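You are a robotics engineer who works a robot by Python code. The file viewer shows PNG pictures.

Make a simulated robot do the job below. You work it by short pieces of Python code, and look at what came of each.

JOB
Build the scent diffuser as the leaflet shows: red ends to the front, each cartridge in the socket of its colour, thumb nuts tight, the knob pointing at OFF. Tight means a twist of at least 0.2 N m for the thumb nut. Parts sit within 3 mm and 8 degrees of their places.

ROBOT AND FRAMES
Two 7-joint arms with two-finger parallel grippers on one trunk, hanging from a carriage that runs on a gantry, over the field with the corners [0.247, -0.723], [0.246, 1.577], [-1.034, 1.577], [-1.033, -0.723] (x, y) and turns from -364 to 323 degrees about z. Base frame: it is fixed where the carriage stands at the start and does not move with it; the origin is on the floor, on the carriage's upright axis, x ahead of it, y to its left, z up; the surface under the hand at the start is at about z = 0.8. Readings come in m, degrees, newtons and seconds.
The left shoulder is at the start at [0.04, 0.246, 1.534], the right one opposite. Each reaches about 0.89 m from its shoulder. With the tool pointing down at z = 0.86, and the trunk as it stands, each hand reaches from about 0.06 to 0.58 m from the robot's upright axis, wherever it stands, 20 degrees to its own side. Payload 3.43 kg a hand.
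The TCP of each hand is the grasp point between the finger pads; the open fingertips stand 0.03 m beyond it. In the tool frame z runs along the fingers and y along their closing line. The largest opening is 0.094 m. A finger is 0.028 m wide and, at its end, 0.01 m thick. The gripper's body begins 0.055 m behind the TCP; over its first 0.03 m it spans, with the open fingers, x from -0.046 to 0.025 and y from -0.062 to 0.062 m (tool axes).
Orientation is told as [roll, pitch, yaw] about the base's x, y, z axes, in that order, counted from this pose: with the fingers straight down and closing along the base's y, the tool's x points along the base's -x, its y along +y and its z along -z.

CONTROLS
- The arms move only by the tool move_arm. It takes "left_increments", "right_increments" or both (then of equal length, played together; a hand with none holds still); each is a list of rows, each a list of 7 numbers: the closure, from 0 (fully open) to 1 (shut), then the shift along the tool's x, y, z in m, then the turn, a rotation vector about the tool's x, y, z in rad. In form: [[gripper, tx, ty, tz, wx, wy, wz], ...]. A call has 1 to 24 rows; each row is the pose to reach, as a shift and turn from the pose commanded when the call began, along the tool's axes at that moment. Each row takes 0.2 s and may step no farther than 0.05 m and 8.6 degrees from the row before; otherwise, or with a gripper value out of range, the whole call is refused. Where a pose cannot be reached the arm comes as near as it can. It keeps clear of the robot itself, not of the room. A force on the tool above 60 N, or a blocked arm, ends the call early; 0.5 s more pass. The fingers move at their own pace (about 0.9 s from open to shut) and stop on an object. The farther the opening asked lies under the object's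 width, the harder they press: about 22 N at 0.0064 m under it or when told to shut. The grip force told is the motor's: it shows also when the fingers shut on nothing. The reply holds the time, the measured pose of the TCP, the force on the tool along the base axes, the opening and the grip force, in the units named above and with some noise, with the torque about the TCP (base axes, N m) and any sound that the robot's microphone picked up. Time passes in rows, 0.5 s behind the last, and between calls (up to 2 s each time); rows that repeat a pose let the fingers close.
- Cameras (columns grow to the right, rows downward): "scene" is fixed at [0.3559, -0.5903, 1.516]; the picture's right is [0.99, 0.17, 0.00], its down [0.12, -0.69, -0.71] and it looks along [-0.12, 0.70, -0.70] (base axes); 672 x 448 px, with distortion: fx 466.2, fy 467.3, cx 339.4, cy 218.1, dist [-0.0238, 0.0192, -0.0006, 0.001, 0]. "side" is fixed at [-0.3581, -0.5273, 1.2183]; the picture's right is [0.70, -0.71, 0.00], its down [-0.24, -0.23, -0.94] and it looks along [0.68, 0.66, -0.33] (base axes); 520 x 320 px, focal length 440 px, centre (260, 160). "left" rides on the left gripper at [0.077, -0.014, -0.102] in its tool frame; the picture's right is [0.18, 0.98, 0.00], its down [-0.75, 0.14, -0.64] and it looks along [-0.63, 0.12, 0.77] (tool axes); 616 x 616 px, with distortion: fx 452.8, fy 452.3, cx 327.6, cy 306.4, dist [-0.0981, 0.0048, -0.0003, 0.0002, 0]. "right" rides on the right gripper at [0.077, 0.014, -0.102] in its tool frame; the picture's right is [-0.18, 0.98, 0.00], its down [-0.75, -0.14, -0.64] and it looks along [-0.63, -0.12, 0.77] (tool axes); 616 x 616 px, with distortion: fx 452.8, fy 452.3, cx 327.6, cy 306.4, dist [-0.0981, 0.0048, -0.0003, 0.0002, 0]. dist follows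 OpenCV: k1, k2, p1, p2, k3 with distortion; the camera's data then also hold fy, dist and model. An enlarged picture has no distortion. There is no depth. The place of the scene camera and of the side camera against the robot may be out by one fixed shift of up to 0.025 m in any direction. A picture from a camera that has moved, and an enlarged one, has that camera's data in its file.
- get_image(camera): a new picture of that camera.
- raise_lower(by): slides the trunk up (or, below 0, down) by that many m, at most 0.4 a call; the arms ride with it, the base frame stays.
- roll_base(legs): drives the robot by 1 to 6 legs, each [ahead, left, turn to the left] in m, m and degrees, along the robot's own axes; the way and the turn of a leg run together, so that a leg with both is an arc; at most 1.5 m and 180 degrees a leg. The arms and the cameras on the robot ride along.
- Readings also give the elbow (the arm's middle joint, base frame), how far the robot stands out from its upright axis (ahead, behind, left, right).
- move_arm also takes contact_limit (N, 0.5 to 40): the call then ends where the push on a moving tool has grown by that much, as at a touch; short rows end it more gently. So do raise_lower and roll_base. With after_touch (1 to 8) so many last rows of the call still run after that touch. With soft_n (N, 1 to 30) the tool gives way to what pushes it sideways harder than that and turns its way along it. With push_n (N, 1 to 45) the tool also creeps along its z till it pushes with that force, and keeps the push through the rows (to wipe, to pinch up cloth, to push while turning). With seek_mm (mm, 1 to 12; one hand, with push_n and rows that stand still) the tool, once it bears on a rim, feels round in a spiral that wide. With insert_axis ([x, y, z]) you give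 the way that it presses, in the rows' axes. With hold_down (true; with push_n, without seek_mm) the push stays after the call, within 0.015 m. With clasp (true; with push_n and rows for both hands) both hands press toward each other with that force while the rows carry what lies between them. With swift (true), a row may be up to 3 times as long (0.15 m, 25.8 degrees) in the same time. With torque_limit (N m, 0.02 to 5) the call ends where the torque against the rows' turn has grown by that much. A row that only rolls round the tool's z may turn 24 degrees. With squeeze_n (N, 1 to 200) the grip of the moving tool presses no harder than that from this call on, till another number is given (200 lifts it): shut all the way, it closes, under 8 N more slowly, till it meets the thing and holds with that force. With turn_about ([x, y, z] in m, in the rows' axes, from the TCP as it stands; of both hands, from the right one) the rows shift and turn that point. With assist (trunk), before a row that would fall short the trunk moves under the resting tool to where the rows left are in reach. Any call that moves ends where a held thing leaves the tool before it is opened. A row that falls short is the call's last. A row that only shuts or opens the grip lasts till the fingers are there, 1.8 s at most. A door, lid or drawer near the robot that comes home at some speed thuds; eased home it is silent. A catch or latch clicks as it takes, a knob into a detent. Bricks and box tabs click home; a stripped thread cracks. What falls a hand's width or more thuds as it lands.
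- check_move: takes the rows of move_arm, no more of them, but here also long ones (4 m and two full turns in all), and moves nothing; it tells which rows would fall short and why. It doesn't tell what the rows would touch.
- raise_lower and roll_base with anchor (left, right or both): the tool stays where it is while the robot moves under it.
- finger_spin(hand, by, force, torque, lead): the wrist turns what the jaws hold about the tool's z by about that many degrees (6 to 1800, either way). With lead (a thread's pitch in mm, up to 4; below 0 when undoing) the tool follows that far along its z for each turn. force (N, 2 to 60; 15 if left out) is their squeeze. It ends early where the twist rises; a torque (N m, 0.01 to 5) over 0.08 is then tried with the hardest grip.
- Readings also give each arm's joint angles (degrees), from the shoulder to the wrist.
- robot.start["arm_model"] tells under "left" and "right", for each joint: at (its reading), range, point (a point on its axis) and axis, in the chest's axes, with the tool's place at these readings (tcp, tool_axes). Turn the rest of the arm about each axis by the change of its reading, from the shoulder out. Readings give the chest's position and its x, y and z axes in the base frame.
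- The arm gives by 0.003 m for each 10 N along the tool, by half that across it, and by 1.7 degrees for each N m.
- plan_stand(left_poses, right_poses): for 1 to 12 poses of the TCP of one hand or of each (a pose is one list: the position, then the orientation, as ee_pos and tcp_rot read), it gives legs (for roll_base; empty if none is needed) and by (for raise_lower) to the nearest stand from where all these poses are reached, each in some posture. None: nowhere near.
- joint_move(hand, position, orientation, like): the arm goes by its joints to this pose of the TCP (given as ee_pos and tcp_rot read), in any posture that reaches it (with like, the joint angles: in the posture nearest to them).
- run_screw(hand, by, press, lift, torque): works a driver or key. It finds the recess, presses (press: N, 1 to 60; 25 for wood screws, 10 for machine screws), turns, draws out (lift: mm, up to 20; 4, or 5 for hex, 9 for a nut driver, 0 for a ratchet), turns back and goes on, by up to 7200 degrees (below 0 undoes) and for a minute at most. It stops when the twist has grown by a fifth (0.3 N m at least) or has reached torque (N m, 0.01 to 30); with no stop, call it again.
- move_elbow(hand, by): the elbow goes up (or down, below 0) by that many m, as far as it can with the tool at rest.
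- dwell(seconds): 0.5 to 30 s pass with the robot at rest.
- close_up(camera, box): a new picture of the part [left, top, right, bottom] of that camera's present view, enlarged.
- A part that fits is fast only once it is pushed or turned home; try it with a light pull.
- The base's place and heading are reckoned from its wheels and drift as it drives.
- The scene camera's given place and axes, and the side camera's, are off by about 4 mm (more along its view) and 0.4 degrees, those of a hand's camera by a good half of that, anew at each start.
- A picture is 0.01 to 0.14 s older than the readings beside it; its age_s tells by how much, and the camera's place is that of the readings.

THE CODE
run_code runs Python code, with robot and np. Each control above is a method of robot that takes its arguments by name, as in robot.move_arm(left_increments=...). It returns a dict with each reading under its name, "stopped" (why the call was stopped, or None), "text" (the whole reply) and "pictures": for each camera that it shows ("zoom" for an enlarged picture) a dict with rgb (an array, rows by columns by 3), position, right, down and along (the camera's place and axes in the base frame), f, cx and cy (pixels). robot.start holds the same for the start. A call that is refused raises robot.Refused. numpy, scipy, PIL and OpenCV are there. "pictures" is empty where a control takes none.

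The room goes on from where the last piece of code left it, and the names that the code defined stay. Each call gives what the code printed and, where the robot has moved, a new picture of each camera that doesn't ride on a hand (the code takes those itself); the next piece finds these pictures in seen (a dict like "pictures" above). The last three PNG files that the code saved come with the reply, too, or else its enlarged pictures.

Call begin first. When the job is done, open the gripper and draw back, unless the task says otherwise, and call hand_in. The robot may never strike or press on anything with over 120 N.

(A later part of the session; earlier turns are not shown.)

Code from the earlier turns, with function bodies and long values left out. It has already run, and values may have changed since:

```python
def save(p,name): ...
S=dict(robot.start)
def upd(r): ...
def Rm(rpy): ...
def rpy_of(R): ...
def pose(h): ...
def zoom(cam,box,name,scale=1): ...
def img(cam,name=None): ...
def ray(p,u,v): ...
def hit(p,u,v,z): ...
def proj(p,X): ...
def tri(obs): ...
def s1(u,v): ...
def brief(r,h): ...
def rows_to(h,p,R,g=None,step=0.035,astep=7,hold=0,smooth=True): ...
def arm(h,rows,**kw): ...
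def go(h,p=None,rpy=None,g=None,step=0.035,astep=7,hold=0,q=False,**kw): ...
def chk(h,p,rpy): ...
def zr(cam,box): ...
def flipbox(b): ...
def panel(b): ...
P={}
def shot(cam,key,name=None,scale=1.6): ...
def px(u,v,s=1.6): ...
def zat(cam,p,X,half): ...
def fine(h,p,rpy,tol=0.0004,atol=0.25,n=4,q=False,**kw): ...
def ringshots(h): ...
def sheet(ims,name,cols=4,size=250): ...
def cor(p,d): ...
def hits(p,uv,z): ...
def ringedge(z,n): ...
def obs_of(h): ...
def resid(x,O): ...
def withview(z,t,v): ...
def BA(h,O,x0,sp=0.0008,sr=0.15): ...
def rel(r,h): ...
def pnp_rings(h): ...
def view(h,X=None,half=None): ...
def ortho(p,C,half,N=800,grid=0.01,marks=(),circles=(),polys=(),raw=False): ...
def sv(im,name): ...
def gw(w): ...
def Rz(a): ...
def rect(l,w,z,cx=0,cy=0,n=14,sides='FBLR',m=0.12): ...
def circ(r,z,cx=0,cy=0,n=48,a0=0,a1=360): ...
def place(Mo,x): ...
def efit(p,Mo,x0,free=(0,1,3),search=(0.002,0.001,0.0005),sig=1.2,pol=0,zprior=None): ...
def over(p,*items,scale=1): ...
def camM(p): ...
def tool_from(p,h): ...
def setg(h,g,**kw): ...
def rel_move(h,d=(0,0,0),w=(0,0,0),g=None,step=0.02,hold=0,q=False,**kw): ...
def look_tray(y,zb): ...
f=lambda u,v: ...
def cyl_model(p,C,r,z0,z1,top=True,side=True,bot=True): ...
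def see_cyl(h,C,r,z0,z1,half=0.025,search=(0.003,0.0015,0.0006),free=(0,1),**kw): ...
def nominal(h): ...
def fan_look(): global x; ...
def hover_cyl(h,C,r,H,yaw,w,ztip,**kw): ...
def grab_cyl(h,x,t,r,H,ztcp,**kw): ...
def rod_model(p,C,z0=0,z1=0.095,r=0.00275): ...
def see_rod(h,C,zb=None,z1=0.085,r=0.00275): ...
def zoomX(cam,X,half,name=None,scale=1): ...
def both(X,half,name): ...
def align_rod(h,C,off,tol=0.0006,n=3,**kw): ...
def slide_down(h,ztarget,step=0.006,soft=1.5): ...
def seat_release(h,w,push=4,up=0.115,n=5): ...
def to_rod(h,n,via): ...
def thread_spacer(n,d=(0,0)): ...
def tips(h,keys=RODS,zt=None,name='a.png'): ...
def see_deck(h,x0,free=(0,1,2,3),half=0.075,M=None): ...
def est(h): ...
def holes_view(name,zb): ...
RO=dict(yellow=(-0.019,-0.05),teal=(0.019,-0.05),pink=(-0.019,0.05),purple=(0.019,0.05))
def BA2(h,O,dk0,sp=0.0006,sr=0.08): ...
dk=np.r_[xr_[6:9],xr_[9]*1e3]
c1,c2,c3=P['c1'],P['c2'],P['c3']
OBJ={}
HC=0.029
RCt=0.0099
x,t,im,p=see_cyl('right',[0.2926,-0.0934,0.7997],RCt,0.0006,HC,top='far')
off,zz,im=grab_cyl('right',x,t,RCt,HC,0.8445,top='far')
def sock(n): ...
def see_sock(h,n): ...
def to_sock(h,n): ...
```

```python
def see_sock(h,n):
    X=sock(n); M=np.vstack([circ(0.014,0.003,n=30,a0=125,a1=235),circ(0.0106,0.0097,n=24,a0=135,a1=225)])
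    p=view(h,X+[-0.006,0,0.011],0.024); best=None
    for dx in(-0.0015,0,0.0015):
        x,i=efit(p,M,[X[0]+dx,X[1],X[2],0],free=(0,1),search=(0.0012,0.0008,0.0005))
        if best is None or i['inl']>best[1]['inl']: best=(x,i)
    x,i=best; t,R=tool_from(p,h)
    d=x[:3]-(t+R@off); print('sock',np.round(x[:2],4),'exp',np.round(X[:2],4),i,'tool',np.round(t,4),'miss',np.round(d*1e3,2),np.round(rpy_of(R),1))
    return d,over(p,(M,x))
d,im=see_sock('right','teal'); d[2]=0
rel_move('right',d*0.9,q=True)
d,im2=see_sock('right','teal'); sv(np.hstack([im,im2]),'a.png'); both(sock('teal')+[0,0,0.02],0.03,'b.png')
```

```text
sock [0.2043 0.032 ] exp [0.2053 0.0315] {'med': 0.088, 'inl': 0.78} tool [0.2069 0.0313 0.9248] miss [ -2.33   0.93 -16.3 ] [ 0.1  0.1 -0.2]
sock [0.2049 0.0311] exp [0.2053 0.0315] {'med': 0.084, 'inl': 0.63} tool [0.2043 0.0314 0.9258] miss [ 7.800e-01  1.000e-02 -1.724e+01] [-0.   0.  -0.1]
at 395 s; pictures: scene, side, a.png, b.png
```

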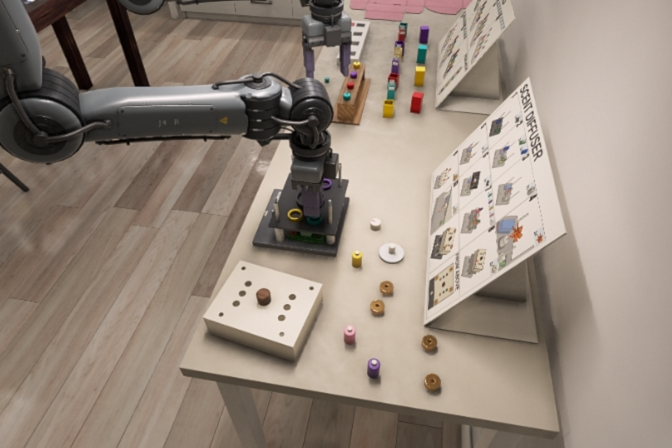

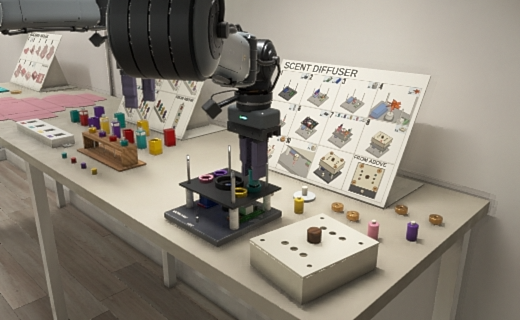

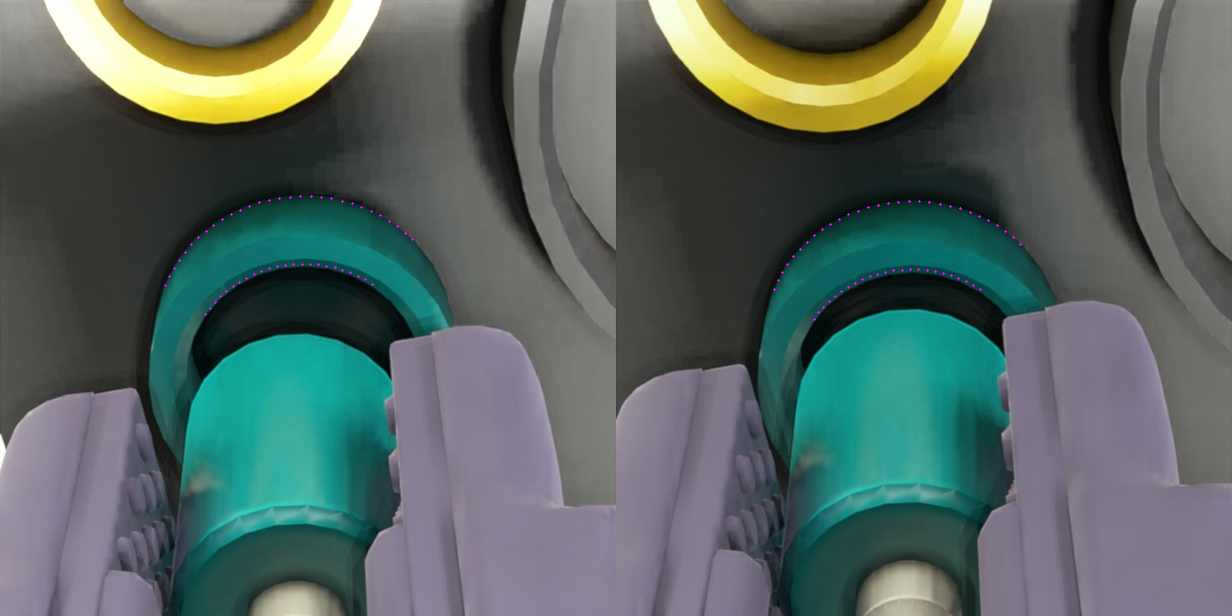

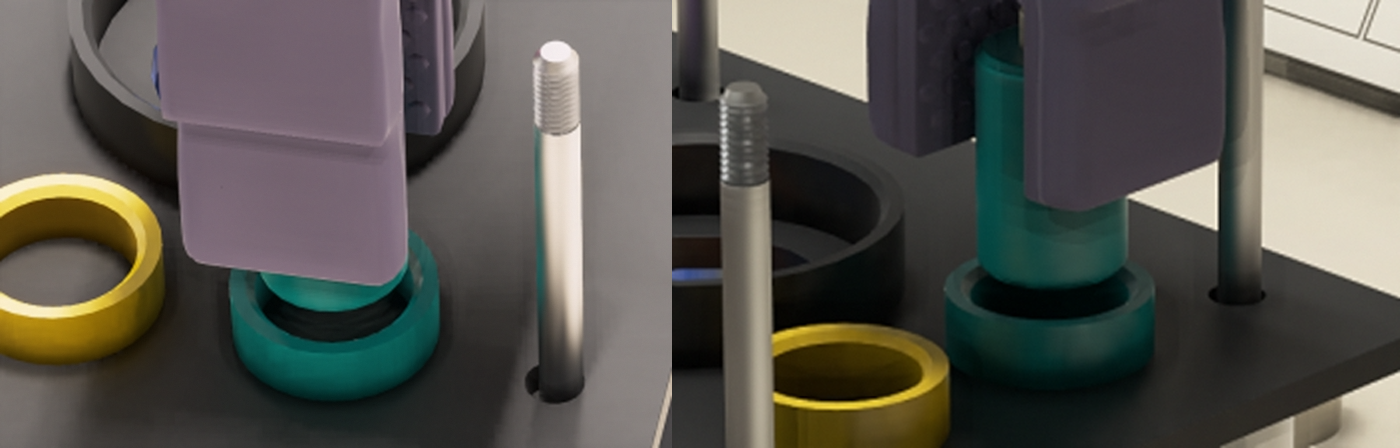

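```python
def insert(h,zseat,push=7,step=0.0015):
    r=rel_move(h,[0,0,zseat+0.001-S[h+'_ee_pos'][2]],step=step,contact_limit=3)
    r=arm(h,[[1,0,0,0,0,0,0]]*7,push_n=push,soft_n=1.0); brief(r,h)
    t,_=est(h); print('above seat mm',round((t[2]-zseat)*1e3,1)); return t[2]-zseat
def release(h,w,push=7,up=0.07):
    rel_move(h,[0,0,push*0.00035],q=True)
    r=setg(h,gw(w))
    if r.get('heard'): print('heard',r['heard'])
    rel_move(h,[0,0,0.025],step=0.007,q=True)
    rel_move(h,[0,0,up-0.025],step=0.02,q=True)
e=insert('right',dk[2]+0.0033+zz)
both(sock('teal')+[0,0,0.02],0.03,'a.png')
```

```text
right pos [0.2036, 0.0293, 0.9133] rot [0.0, 0.1, -0.2] F [0.6, -0.3, 0.5] T [0.03, 0.0, -0.01] w 0.0186 gf 21.9 stop stopped in row 8 (right hand): the force on the tool changed by as much as was asked; the commanded pose now lies on the row's line, as far along as the tool got t 397.5
    stopped in row 8 (right hand) the force on the tool changed by as much as was asked; the commanded pose now lies on the row's line, as far along as the tool got
right pos [0.2037, 0.0293, 0.9132] rot [0.0, 0.0, -0.2] F [-1.3, -1.2, 6.9] T [-0.01, 0.03, 0.01] w 0.0186 gf 22.2 stop None t 399.0
above seat mm 1.3
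at 399 s; pictures: scene, side, a.png
```

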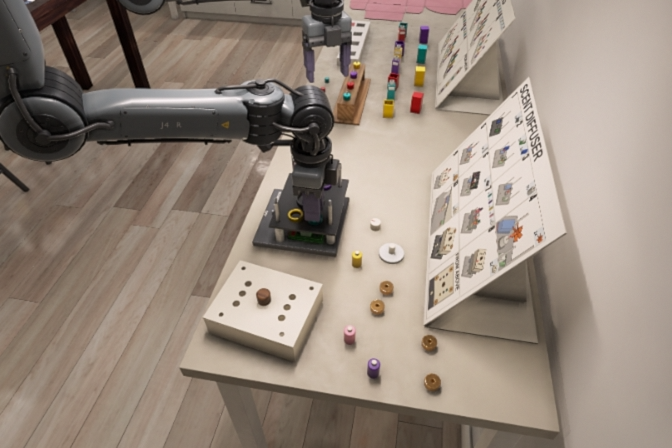

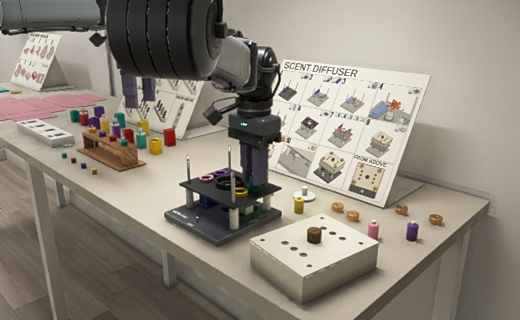

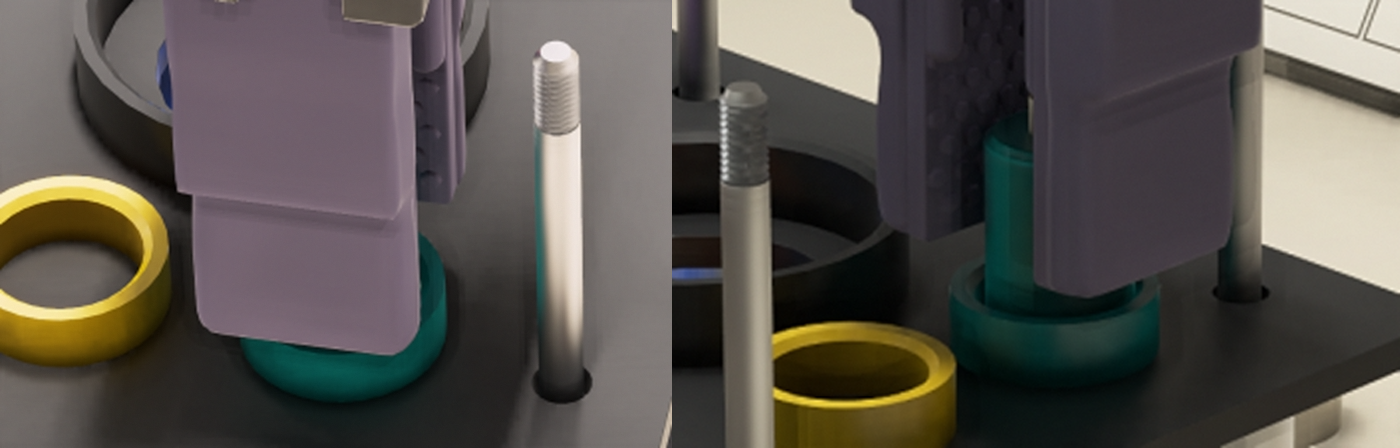

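```python
release('right',0.030,up=0.08)
def remeasure_deck():
    global dk
    go('right',[0.19,0.08,0.995],[0,0,0],q=True)
    x,t,R,im,p=see_deck('right',dk,free=(0,1,3)); dk=x.copy(); return im
im=remeasure_deck(); sv(im,'c.png')
def fetch(n):
    global off,zz
    C=OBJ[n]; go('right',[C[0]-0.01,C[1]+0.02,0.985],[0,0,0],q=True)
    x,t,im,p=hover_cyl('right',C,RCt,HC,0,0.034,0,top='far')
    x,t,im0,p=see_cyl('right',x,RCt,0.0006,HC,top='far')
    return x,t,im0
x,t,im=fetch('purple'); sv(np.hstack([im,img('right')['rgb']]),'a.png')
```

```text
deck [0.1873 0.0813 0.8625 0.1812] {'med': 0.069, 'inl': 0.84} tool [0.1917 0.0815 0.9964] deck-tool [  -4.4   -0.2 -133.9] [-0.1  -0.05  0.27]
obj [ 0.3529 -0.227   0.7997] {'med': 0.05, 'inl': 0.88} tool [ 0.3559 -0.2285  0.8699] obj-tool mm [ -3.    1.5 -70.2] [ 0.3 -0.   0.1]
obj [ 0.3528 -0.2269  0.7997] {'med': 0.051, 'inl': 0.86} tool [ 0.3559 -0.2285  0.8699] obj-tool mm [ -3.2   1.6 -70.2] [ 0.3 -0.   0.1]
at 408 s; pictures: scene, side, c.png, a.png
```

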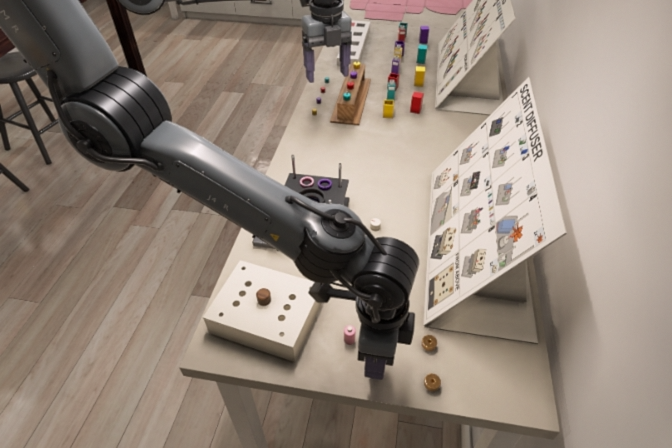

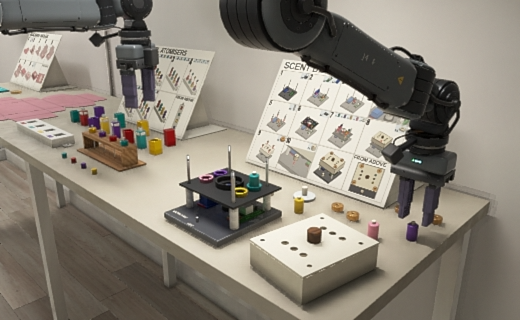

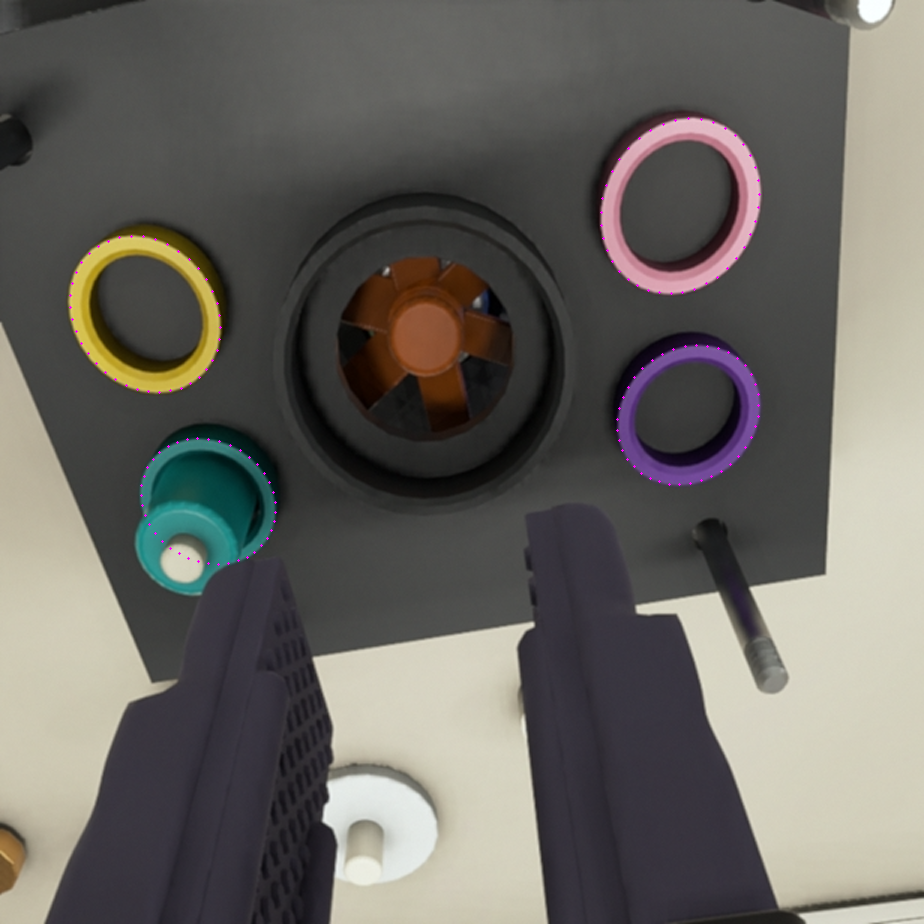

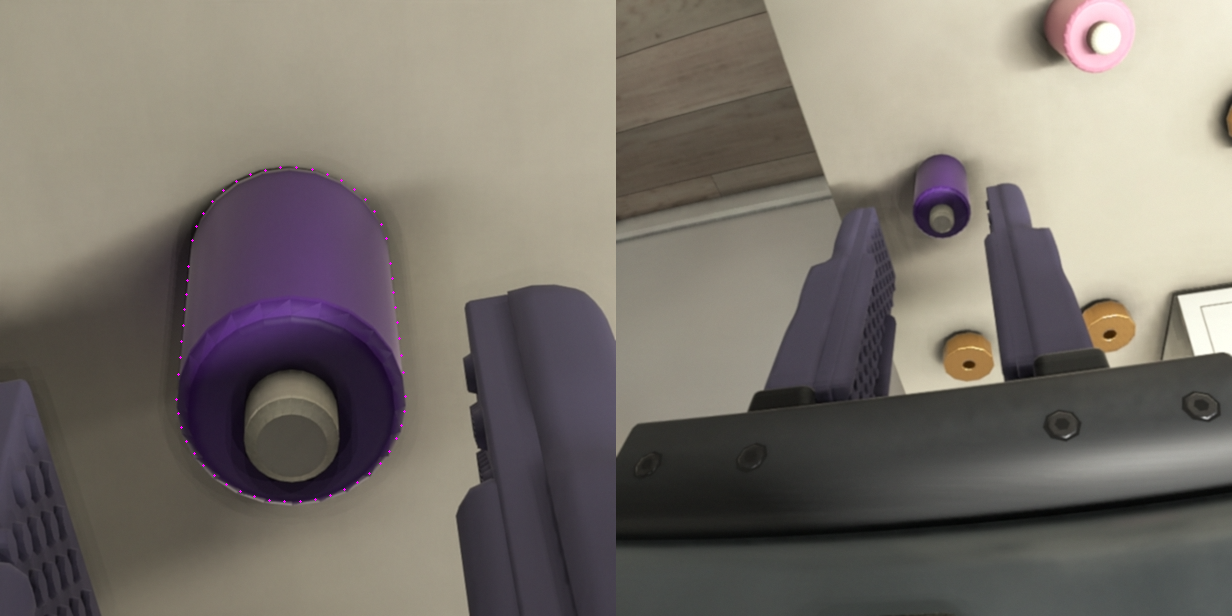

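```python
off,zz,im=grab_cyl('right',x,t,RCt,HC,0.8445,top='far'); print(off,zz); sv(im,'a.png')
d=to_sock('right','purple')
```

```text
obj [ 0.3536 -0.2275  0.7997] {'med': 0.03, 'inl': 0.97} tool [ 0.3519 -0.2267  0.8428] obj-tool mm [  1.7  -0.8 -43.1] [ 0.3 -0.1  0.1]
right pos [0.3532, -0.2295, 0.8428] rot [0.3, -0.2, 0.1] F [0.2, -0.7, 0.1] T [-0.02, 0.02, 0.05] w 0.019 gf 22.5 stop None t 411.5
obj [ 0.3535 -0.2275  0.7997] {'med': 0.049, 'inl': 0.67} tool [ 0.3543 -0.2272  0.8429] obj-tool mm [ -0.9  -0.2 -43.2] [ 0.3 -0.1  0.1]
[ 0.00091323 -0.00044682  0.04320373] 0.04315310994731625
right pos [0.2071, 0.1286, 0.9184] rot [-0.2, 0.1, 0.0] F [-0.3, 0.1, 0.1] T [-0.01, 0.02, 0.01] w 0.0189 gf 21.9 stop stopped in row 5 (right hand): the force on the tool changed by as much as was asked; the commanded pose now lies on the row's line, as far along as the tool got t 419.6
    stopped in row 5 (right hand) the force on the tool changed by as much as was asked; the commanded pose now lies on the row's line, as far along as the tool got
sock [0.2056 0.1311] exp [0.2061 0.1314] {'med': 0.062, 'inl': 0.74} tool [0.2076 0.1283 0.9184] miss [ -0.99   3.31 -12.75] [-0.2  0.2  0. ]
sock [0.2053 0.1318] exp [0.2061 0.1314] {'med': 0.067, 'inl': 0.76} tool [0.2056 0.1318 0.919 ] miss [  0.62   0.6  -13.37] [-0.2  0.1 -0.1]
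sock [0.2057 0.1308] exp [0.2061 0.1314] {'med': 0.069, 'inl': 0.72} tool [0.2069 0.1318 0.9193] miss [ -0.16  -0.49 -13.61] [-0.2  0.2 -0. ]
at 421 s; pictures: scene, side, a.png, b.png, c.png
```

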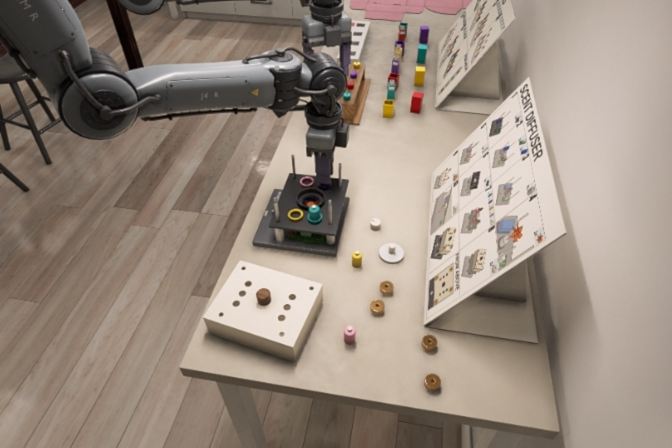

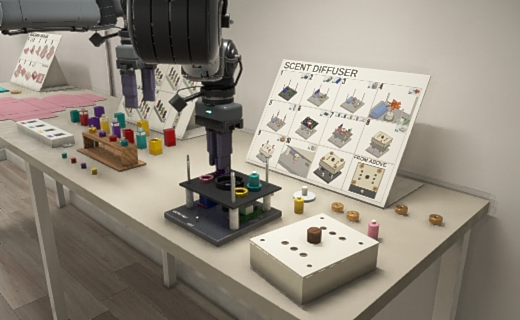

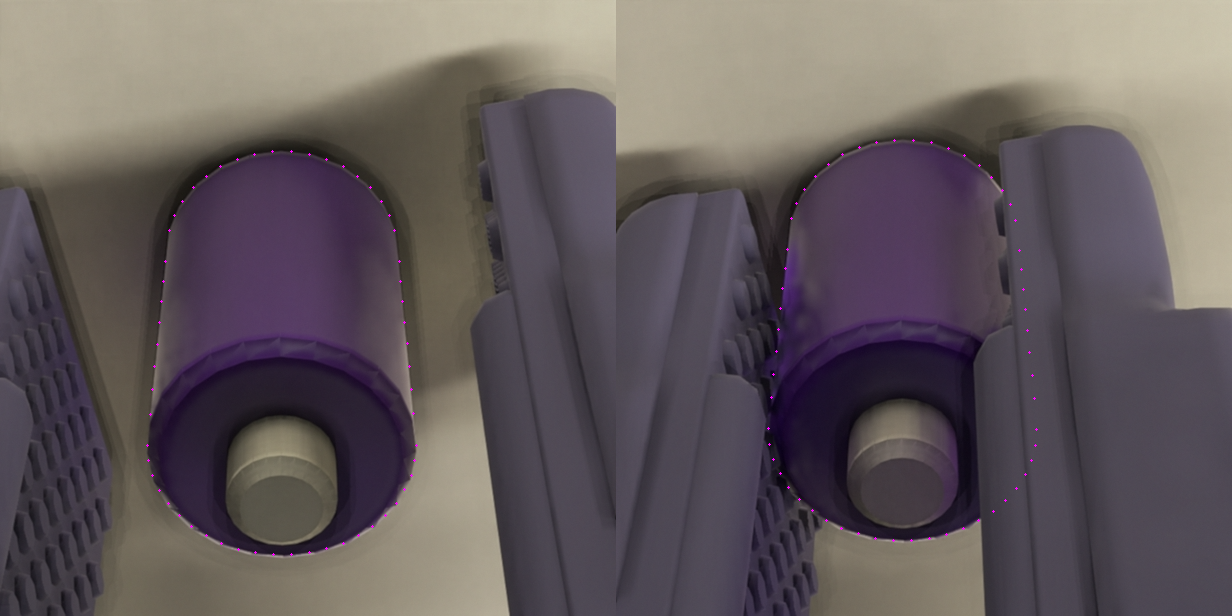

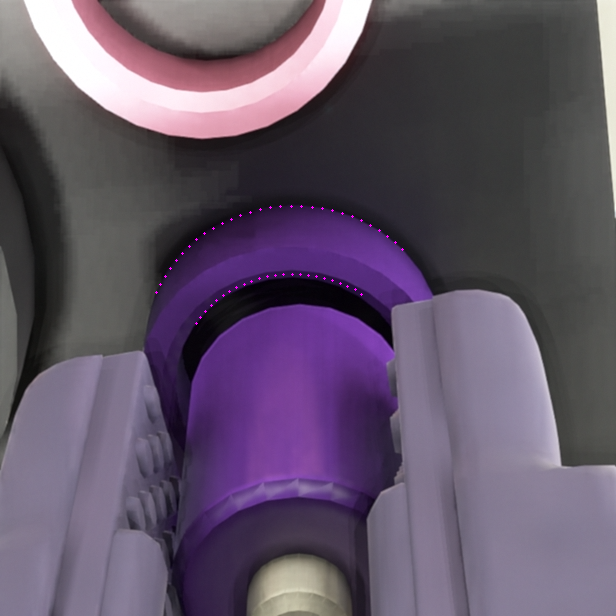

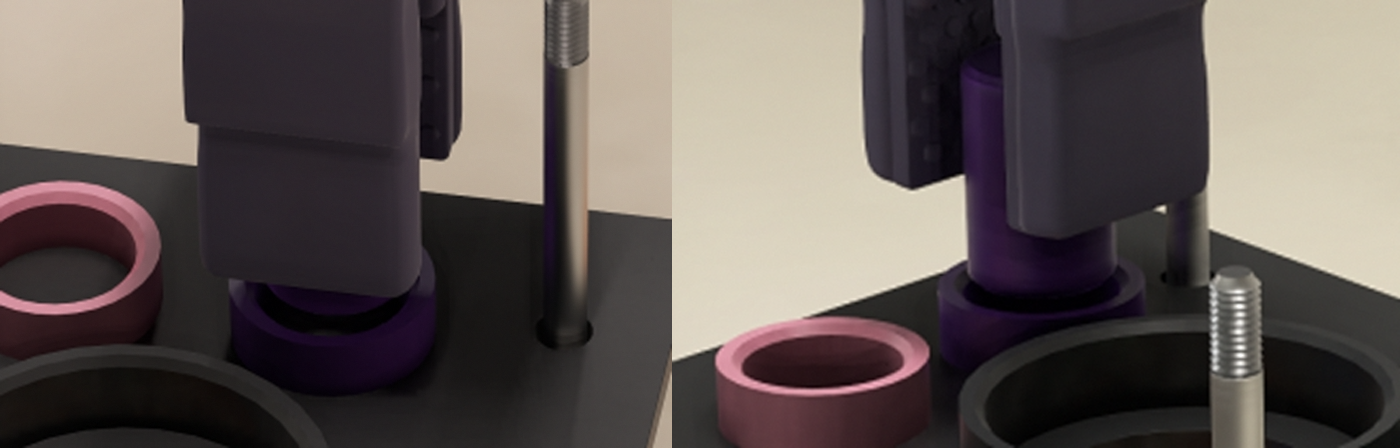

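```python
ZF=0.867
e=insert('right',ZF+zz)
both(sock('purple')+[0,0,0.02],0.03,'b.png')
if e<0.002:
    release('right',0.026,up=0.08)
    im=remeasure_deck(); sv(im,'c.png')
    x,t,im=fetch('yellow'); sv(np.hstack([im,img('right')['rgb']]),'a.png')
```

```text
right pos [0.2063, 0.1334, 0.9124] rot [-0.3, 0.1, 0.0] F [0.4, -0.7, -0.3] T [-0.04, 0.01, 0.0] w 0.0189 gf 22.6 stop None t 421.9
right pos [0.2066, 0.133, 0.9098] rot [0.0, -0.1, 0.0] F [-0.9, -1.2, 7.4] T [0.0, 0.01, -0.01] w 0.0189 gf 21.6 stop None t 423.6
above seat mm -0.8
deck [0.1877 0.0826 0.8625 0.1099] {'med': 0.072, 'inl': 0.76} tool [0.1908 0.081  0.9952] deck-tool [  -3.1    1.6 -132.7] [0.14 0.33 0.04]
obj [ 0.2953 -0.009   0.7997] {'med': 0.021, 'inl': 1.0} tool [ 0.2966 -0.0076  0.871 ] obj-tool mm [ -1.4  -1.4 -71.3] [0.3 0.1 0.1]
obj [ 0.2951 -0.009   0.7997] {'med': 0.02, 'inl': 0.91} tool [ 0.2966 -0.0076  0.871 ] obj-tool mm [ -1.5  -1.4 -71.3] [0.3 0.1 0.1]
at 431 s; pictures: scene, side, b.png, c.png, a.png
```

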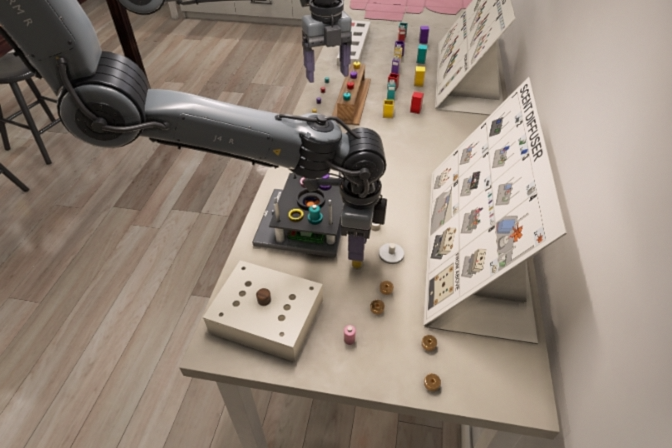

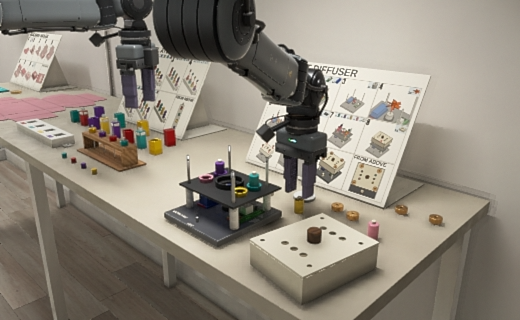

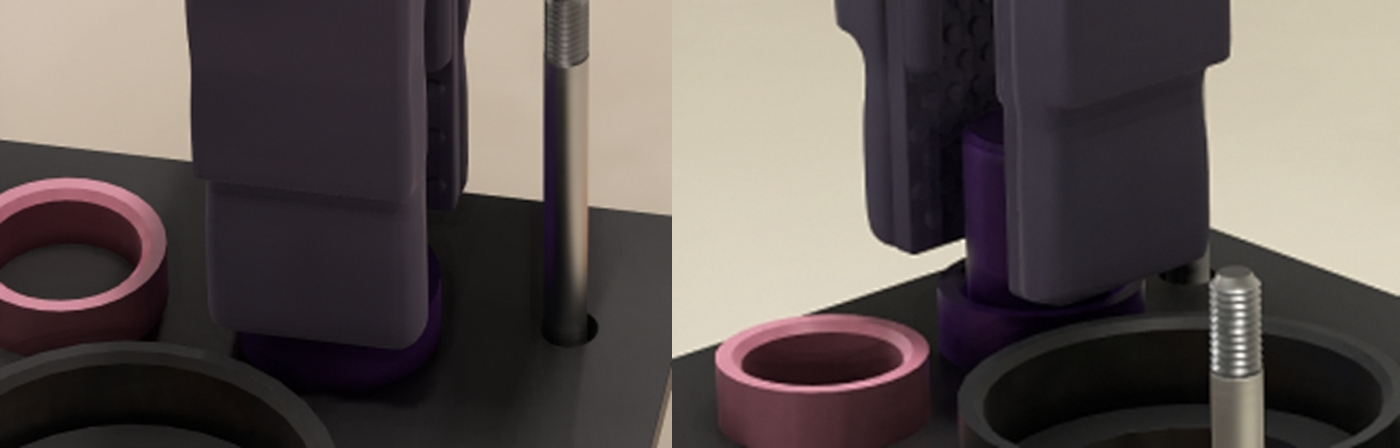

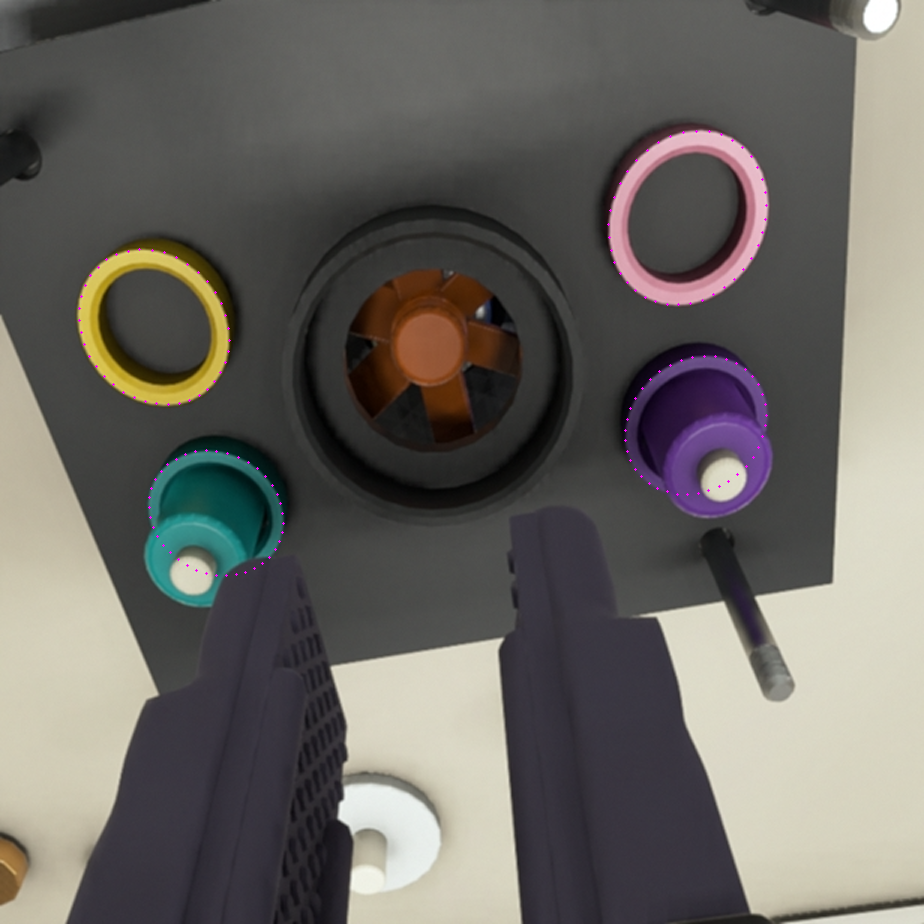

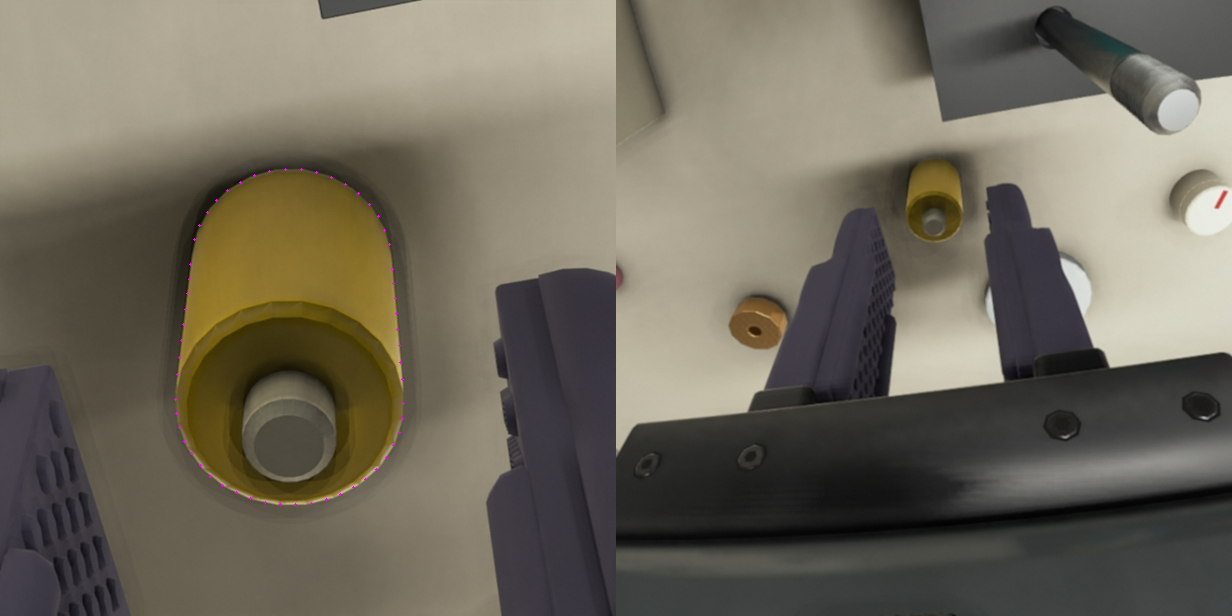

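```python
off,zz,im=grab_cyl('right',x,t,RCt,HC,0.8465,top='far'); print(off,zz); sv(im,'a.png')
def to_sock(h,n):
    rel_move(h,[0,0,0.02],step=0.01,q=True)
    p0=np.array(S[h+'_ee_pos']); go(h,[p0[0],p0[1],0.992],[0,0,0],q=True)
    C=sock(n)[:2]-(Rm([0,0,0])@off)[:2]
    go(h,[*C,0.992],[0,0,0],q=True)
    go(h,[*C,0.95],[0,0,0],step=0.015,q=True)
    rel_move(h,np.array([*C,0.875+zz+0.004])-S[h+'_ee_pos'],step=0.005,contact_limit=3,q=True)
    for k in range(3):
        d,im=see_sock(h,n); d[2]=0
        if np.linalg.norm(d)<0.0007 or k==2: break
        rel_move(h,d*0.8,q=True)
    sv(im,'b.png'); both(sock(n)+[0,0,0.02],0.03,'c.png'); return d
d=to_sock('right','yellow')
```

```text
obj [ 0.2943 -0.0085  0.7997] {'med': 0.05, 'inl': 0.72} tool [ 0.2952 -0.0092  0.8464] obj-tool mm [ -0.9   0.7 -46.7] [0.3 0.1 0.1]
right pos [0.2925, -0.0112, 0.8472] rot [0.3, 0.1, 0.1] F [-0.8, 0.0, -0.5] T [-0.02, 0.01, -0.01] w 0.0185 gf 22.2 stop None t 434.6
obj [ 0.2944 -0.0094  0.7997] {'med': 0.09, 'inl': 0.59} tool [ 0.2948 -0.0093  0.846 ] obj-tool mm [ -0.4  -0.1 -46.3] [0.3 0.1 0.1]
[ 0.00035942 -0.00032191  0.04629152] 0.046895909368919075
sock [0.1685 0.0317] exp [0.1688 0.0325] {'med': 0.068, 'inl': 0.63} tool [0.1705 0.0344 0.9278] miss [ -1.49  -2.09 -19.07] [-0.3  0.1  0.2]
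sock [0.1676 0.0323] exp [0.1688 0.0325] {'med': 0.086, 'inl': 0.69} tool [0.1681 0.0333 0.9262] miss [ -0.04  -0.5  -17.46] [-0.2  0.1  0.1]
at 441 s; pictures: scene, side, a.png, b.png, c.png
```

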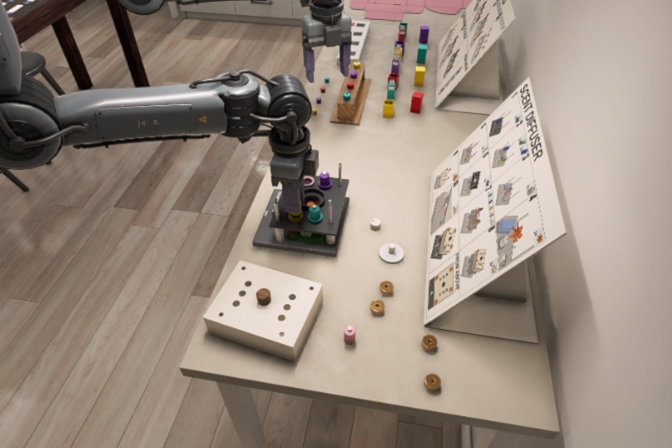

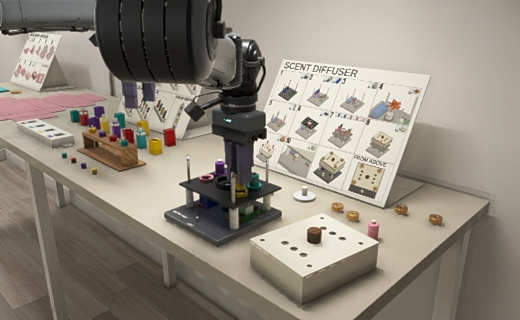

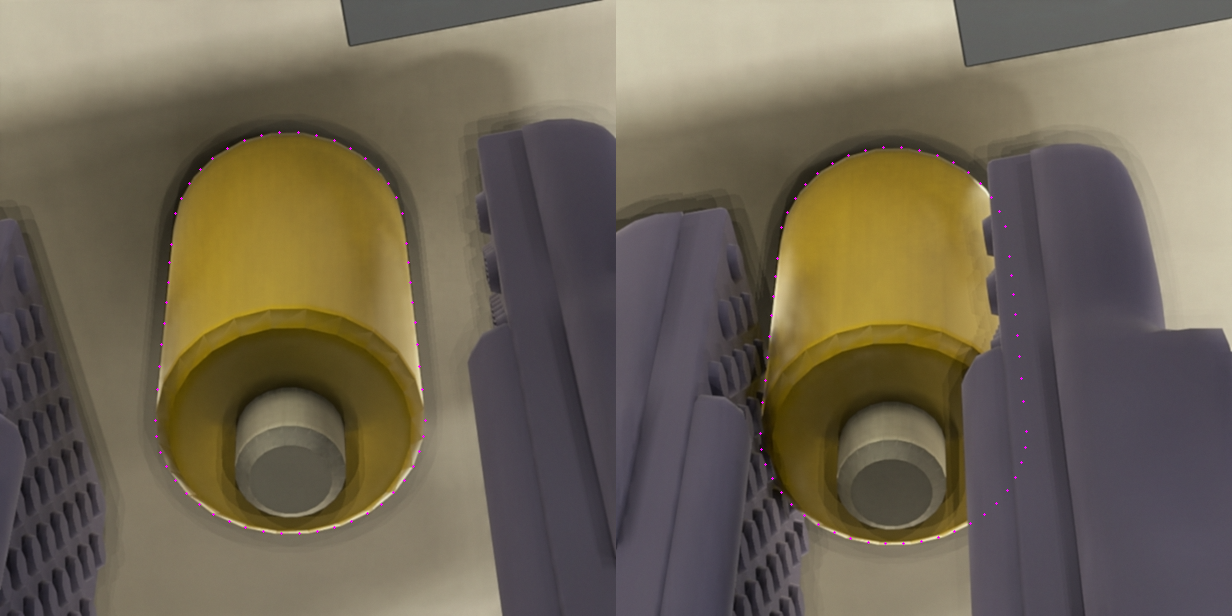

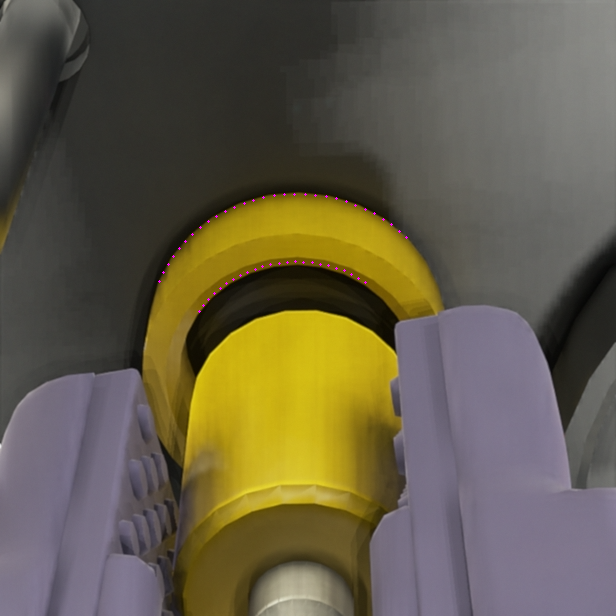

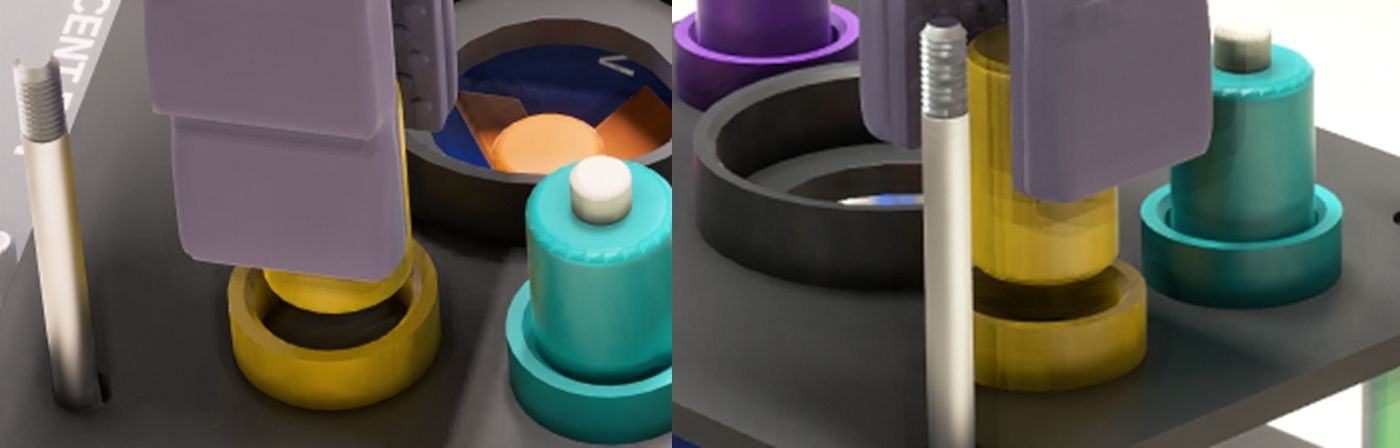

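```python
rel_move('right',[-0.0003,-0.0004,0],q=True)
e=insert('right',ZF+zz)
if e<0.002:
    release('right',0.028,up=0.08)
    im=remeasure_deck()
    x,t,im0=fetch('pink')
    assert np.linalg.norm(x[:2]-OBJ['pink'][:2])<0.004
    off,zz,im=grab_cyl('right',x,t,RCt,HC,0.8455,top='far'); print(off,zz); sv(np.hstack([im0,im]),'a.png')
    d=to_sock('right','pink')
```

```text
right pos [0.167, 0.0331, 0.9153] rot [-0.4, 0.1, 0.1] F [0.1, -0.2, 0.3] T [0.02, 0.03, -0.01] w 0.0185 gf 22.2 stop None t 443.3
right pos [0.1675, 0.0322, 0.9128] rot [-0.4, 0.0, 0.1] F [-0.8, -0.8, 8.2] T [-0.01, -0.02, -0.03] w 0.0185 gf 21.9 stop None t 444.9
above seat mm -0.7
deck [0.187  0.0809 0.8625 0.1417] {'med': 0.005, 'inl': 0.79} tool [0.1879 0.078  0.9954] deck-tool [  -0.8    2.9 -132.9] [0.07 0.25 0.01]
obj [ 0.3078 -0.1741  0.7997] {'med': 0.048, 'inl': 0.84} tool [ 0.308  -0.1734  0.8708] obj-tool mm [ -0.2  -0.6 -71.1] [-0.2 -0.3 -0.3]
obj [ 0.3077 -0.1741  0.7997] {'med': 0.066, 'inl': 0.78} tool [ 0.308  -0.1734  0.8708] obj-tool mm [ -0.3  -0.6 -71.1] [-0.2 -0.3 -0.3]
obj [ 0.3076 -0.1741  0.7997] {'med': 0.063, 'inl': 0.95} tool [ 0.3086 -0.1735  0.845 ] obj-tool mm [ -1.   -0.6 -45.3] [-0.1 -0.2 -0.3]
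right pos [0.3056, -0.176, 0.8457] rot [-0.1, -0.2, -0.3] F [-0.1, -0.3, -0.1] T [-0.02, -0.01, 0.02] w 0.0186 gf 22.0 stop None t 457.2
obj [ 0.3065 -0.1745  0.7997] {'med': 0.029, 'inl': 0.62} tool [ 0.3063 -0.1742  0.8453] obj-tool mm [  0.2  -0.3 -45.6] [-0.  -0.2 -0.4]
[-3.39493521e-05 -3.00159197e-04  4.55847917e-02] 0.045792092255846684
sock [0.1684 0.1324] exp [0.1679 0.1309] {'med': 0.065, 'inl': 0.63} tool [0.1692 0.1308 0.9259] miss [ -0.93   1.73 -17.85] [ 0.2 -0.1  0. ]
sock [0.1691 0.132 ] exp [0.1679 0.1309] {'med': 0.084, 'inl': 0.65} tool [0.1698 0.1314 0.9252] miss [ -0.92   0.77 -17.16] [ 0.2 -0.3  0. ]
sock [0.168  0.1307] exp [0.1679 0.1309] {'med': 0.117, 'inl': 0.74} tool [0.1679 0.1309 0.9248] miss [ -0.18  -0.18 -16.75] [ 0.3 -0.3  0.1]
at 465 s; pictures: scene, side, a.png, b.png, c.png
```

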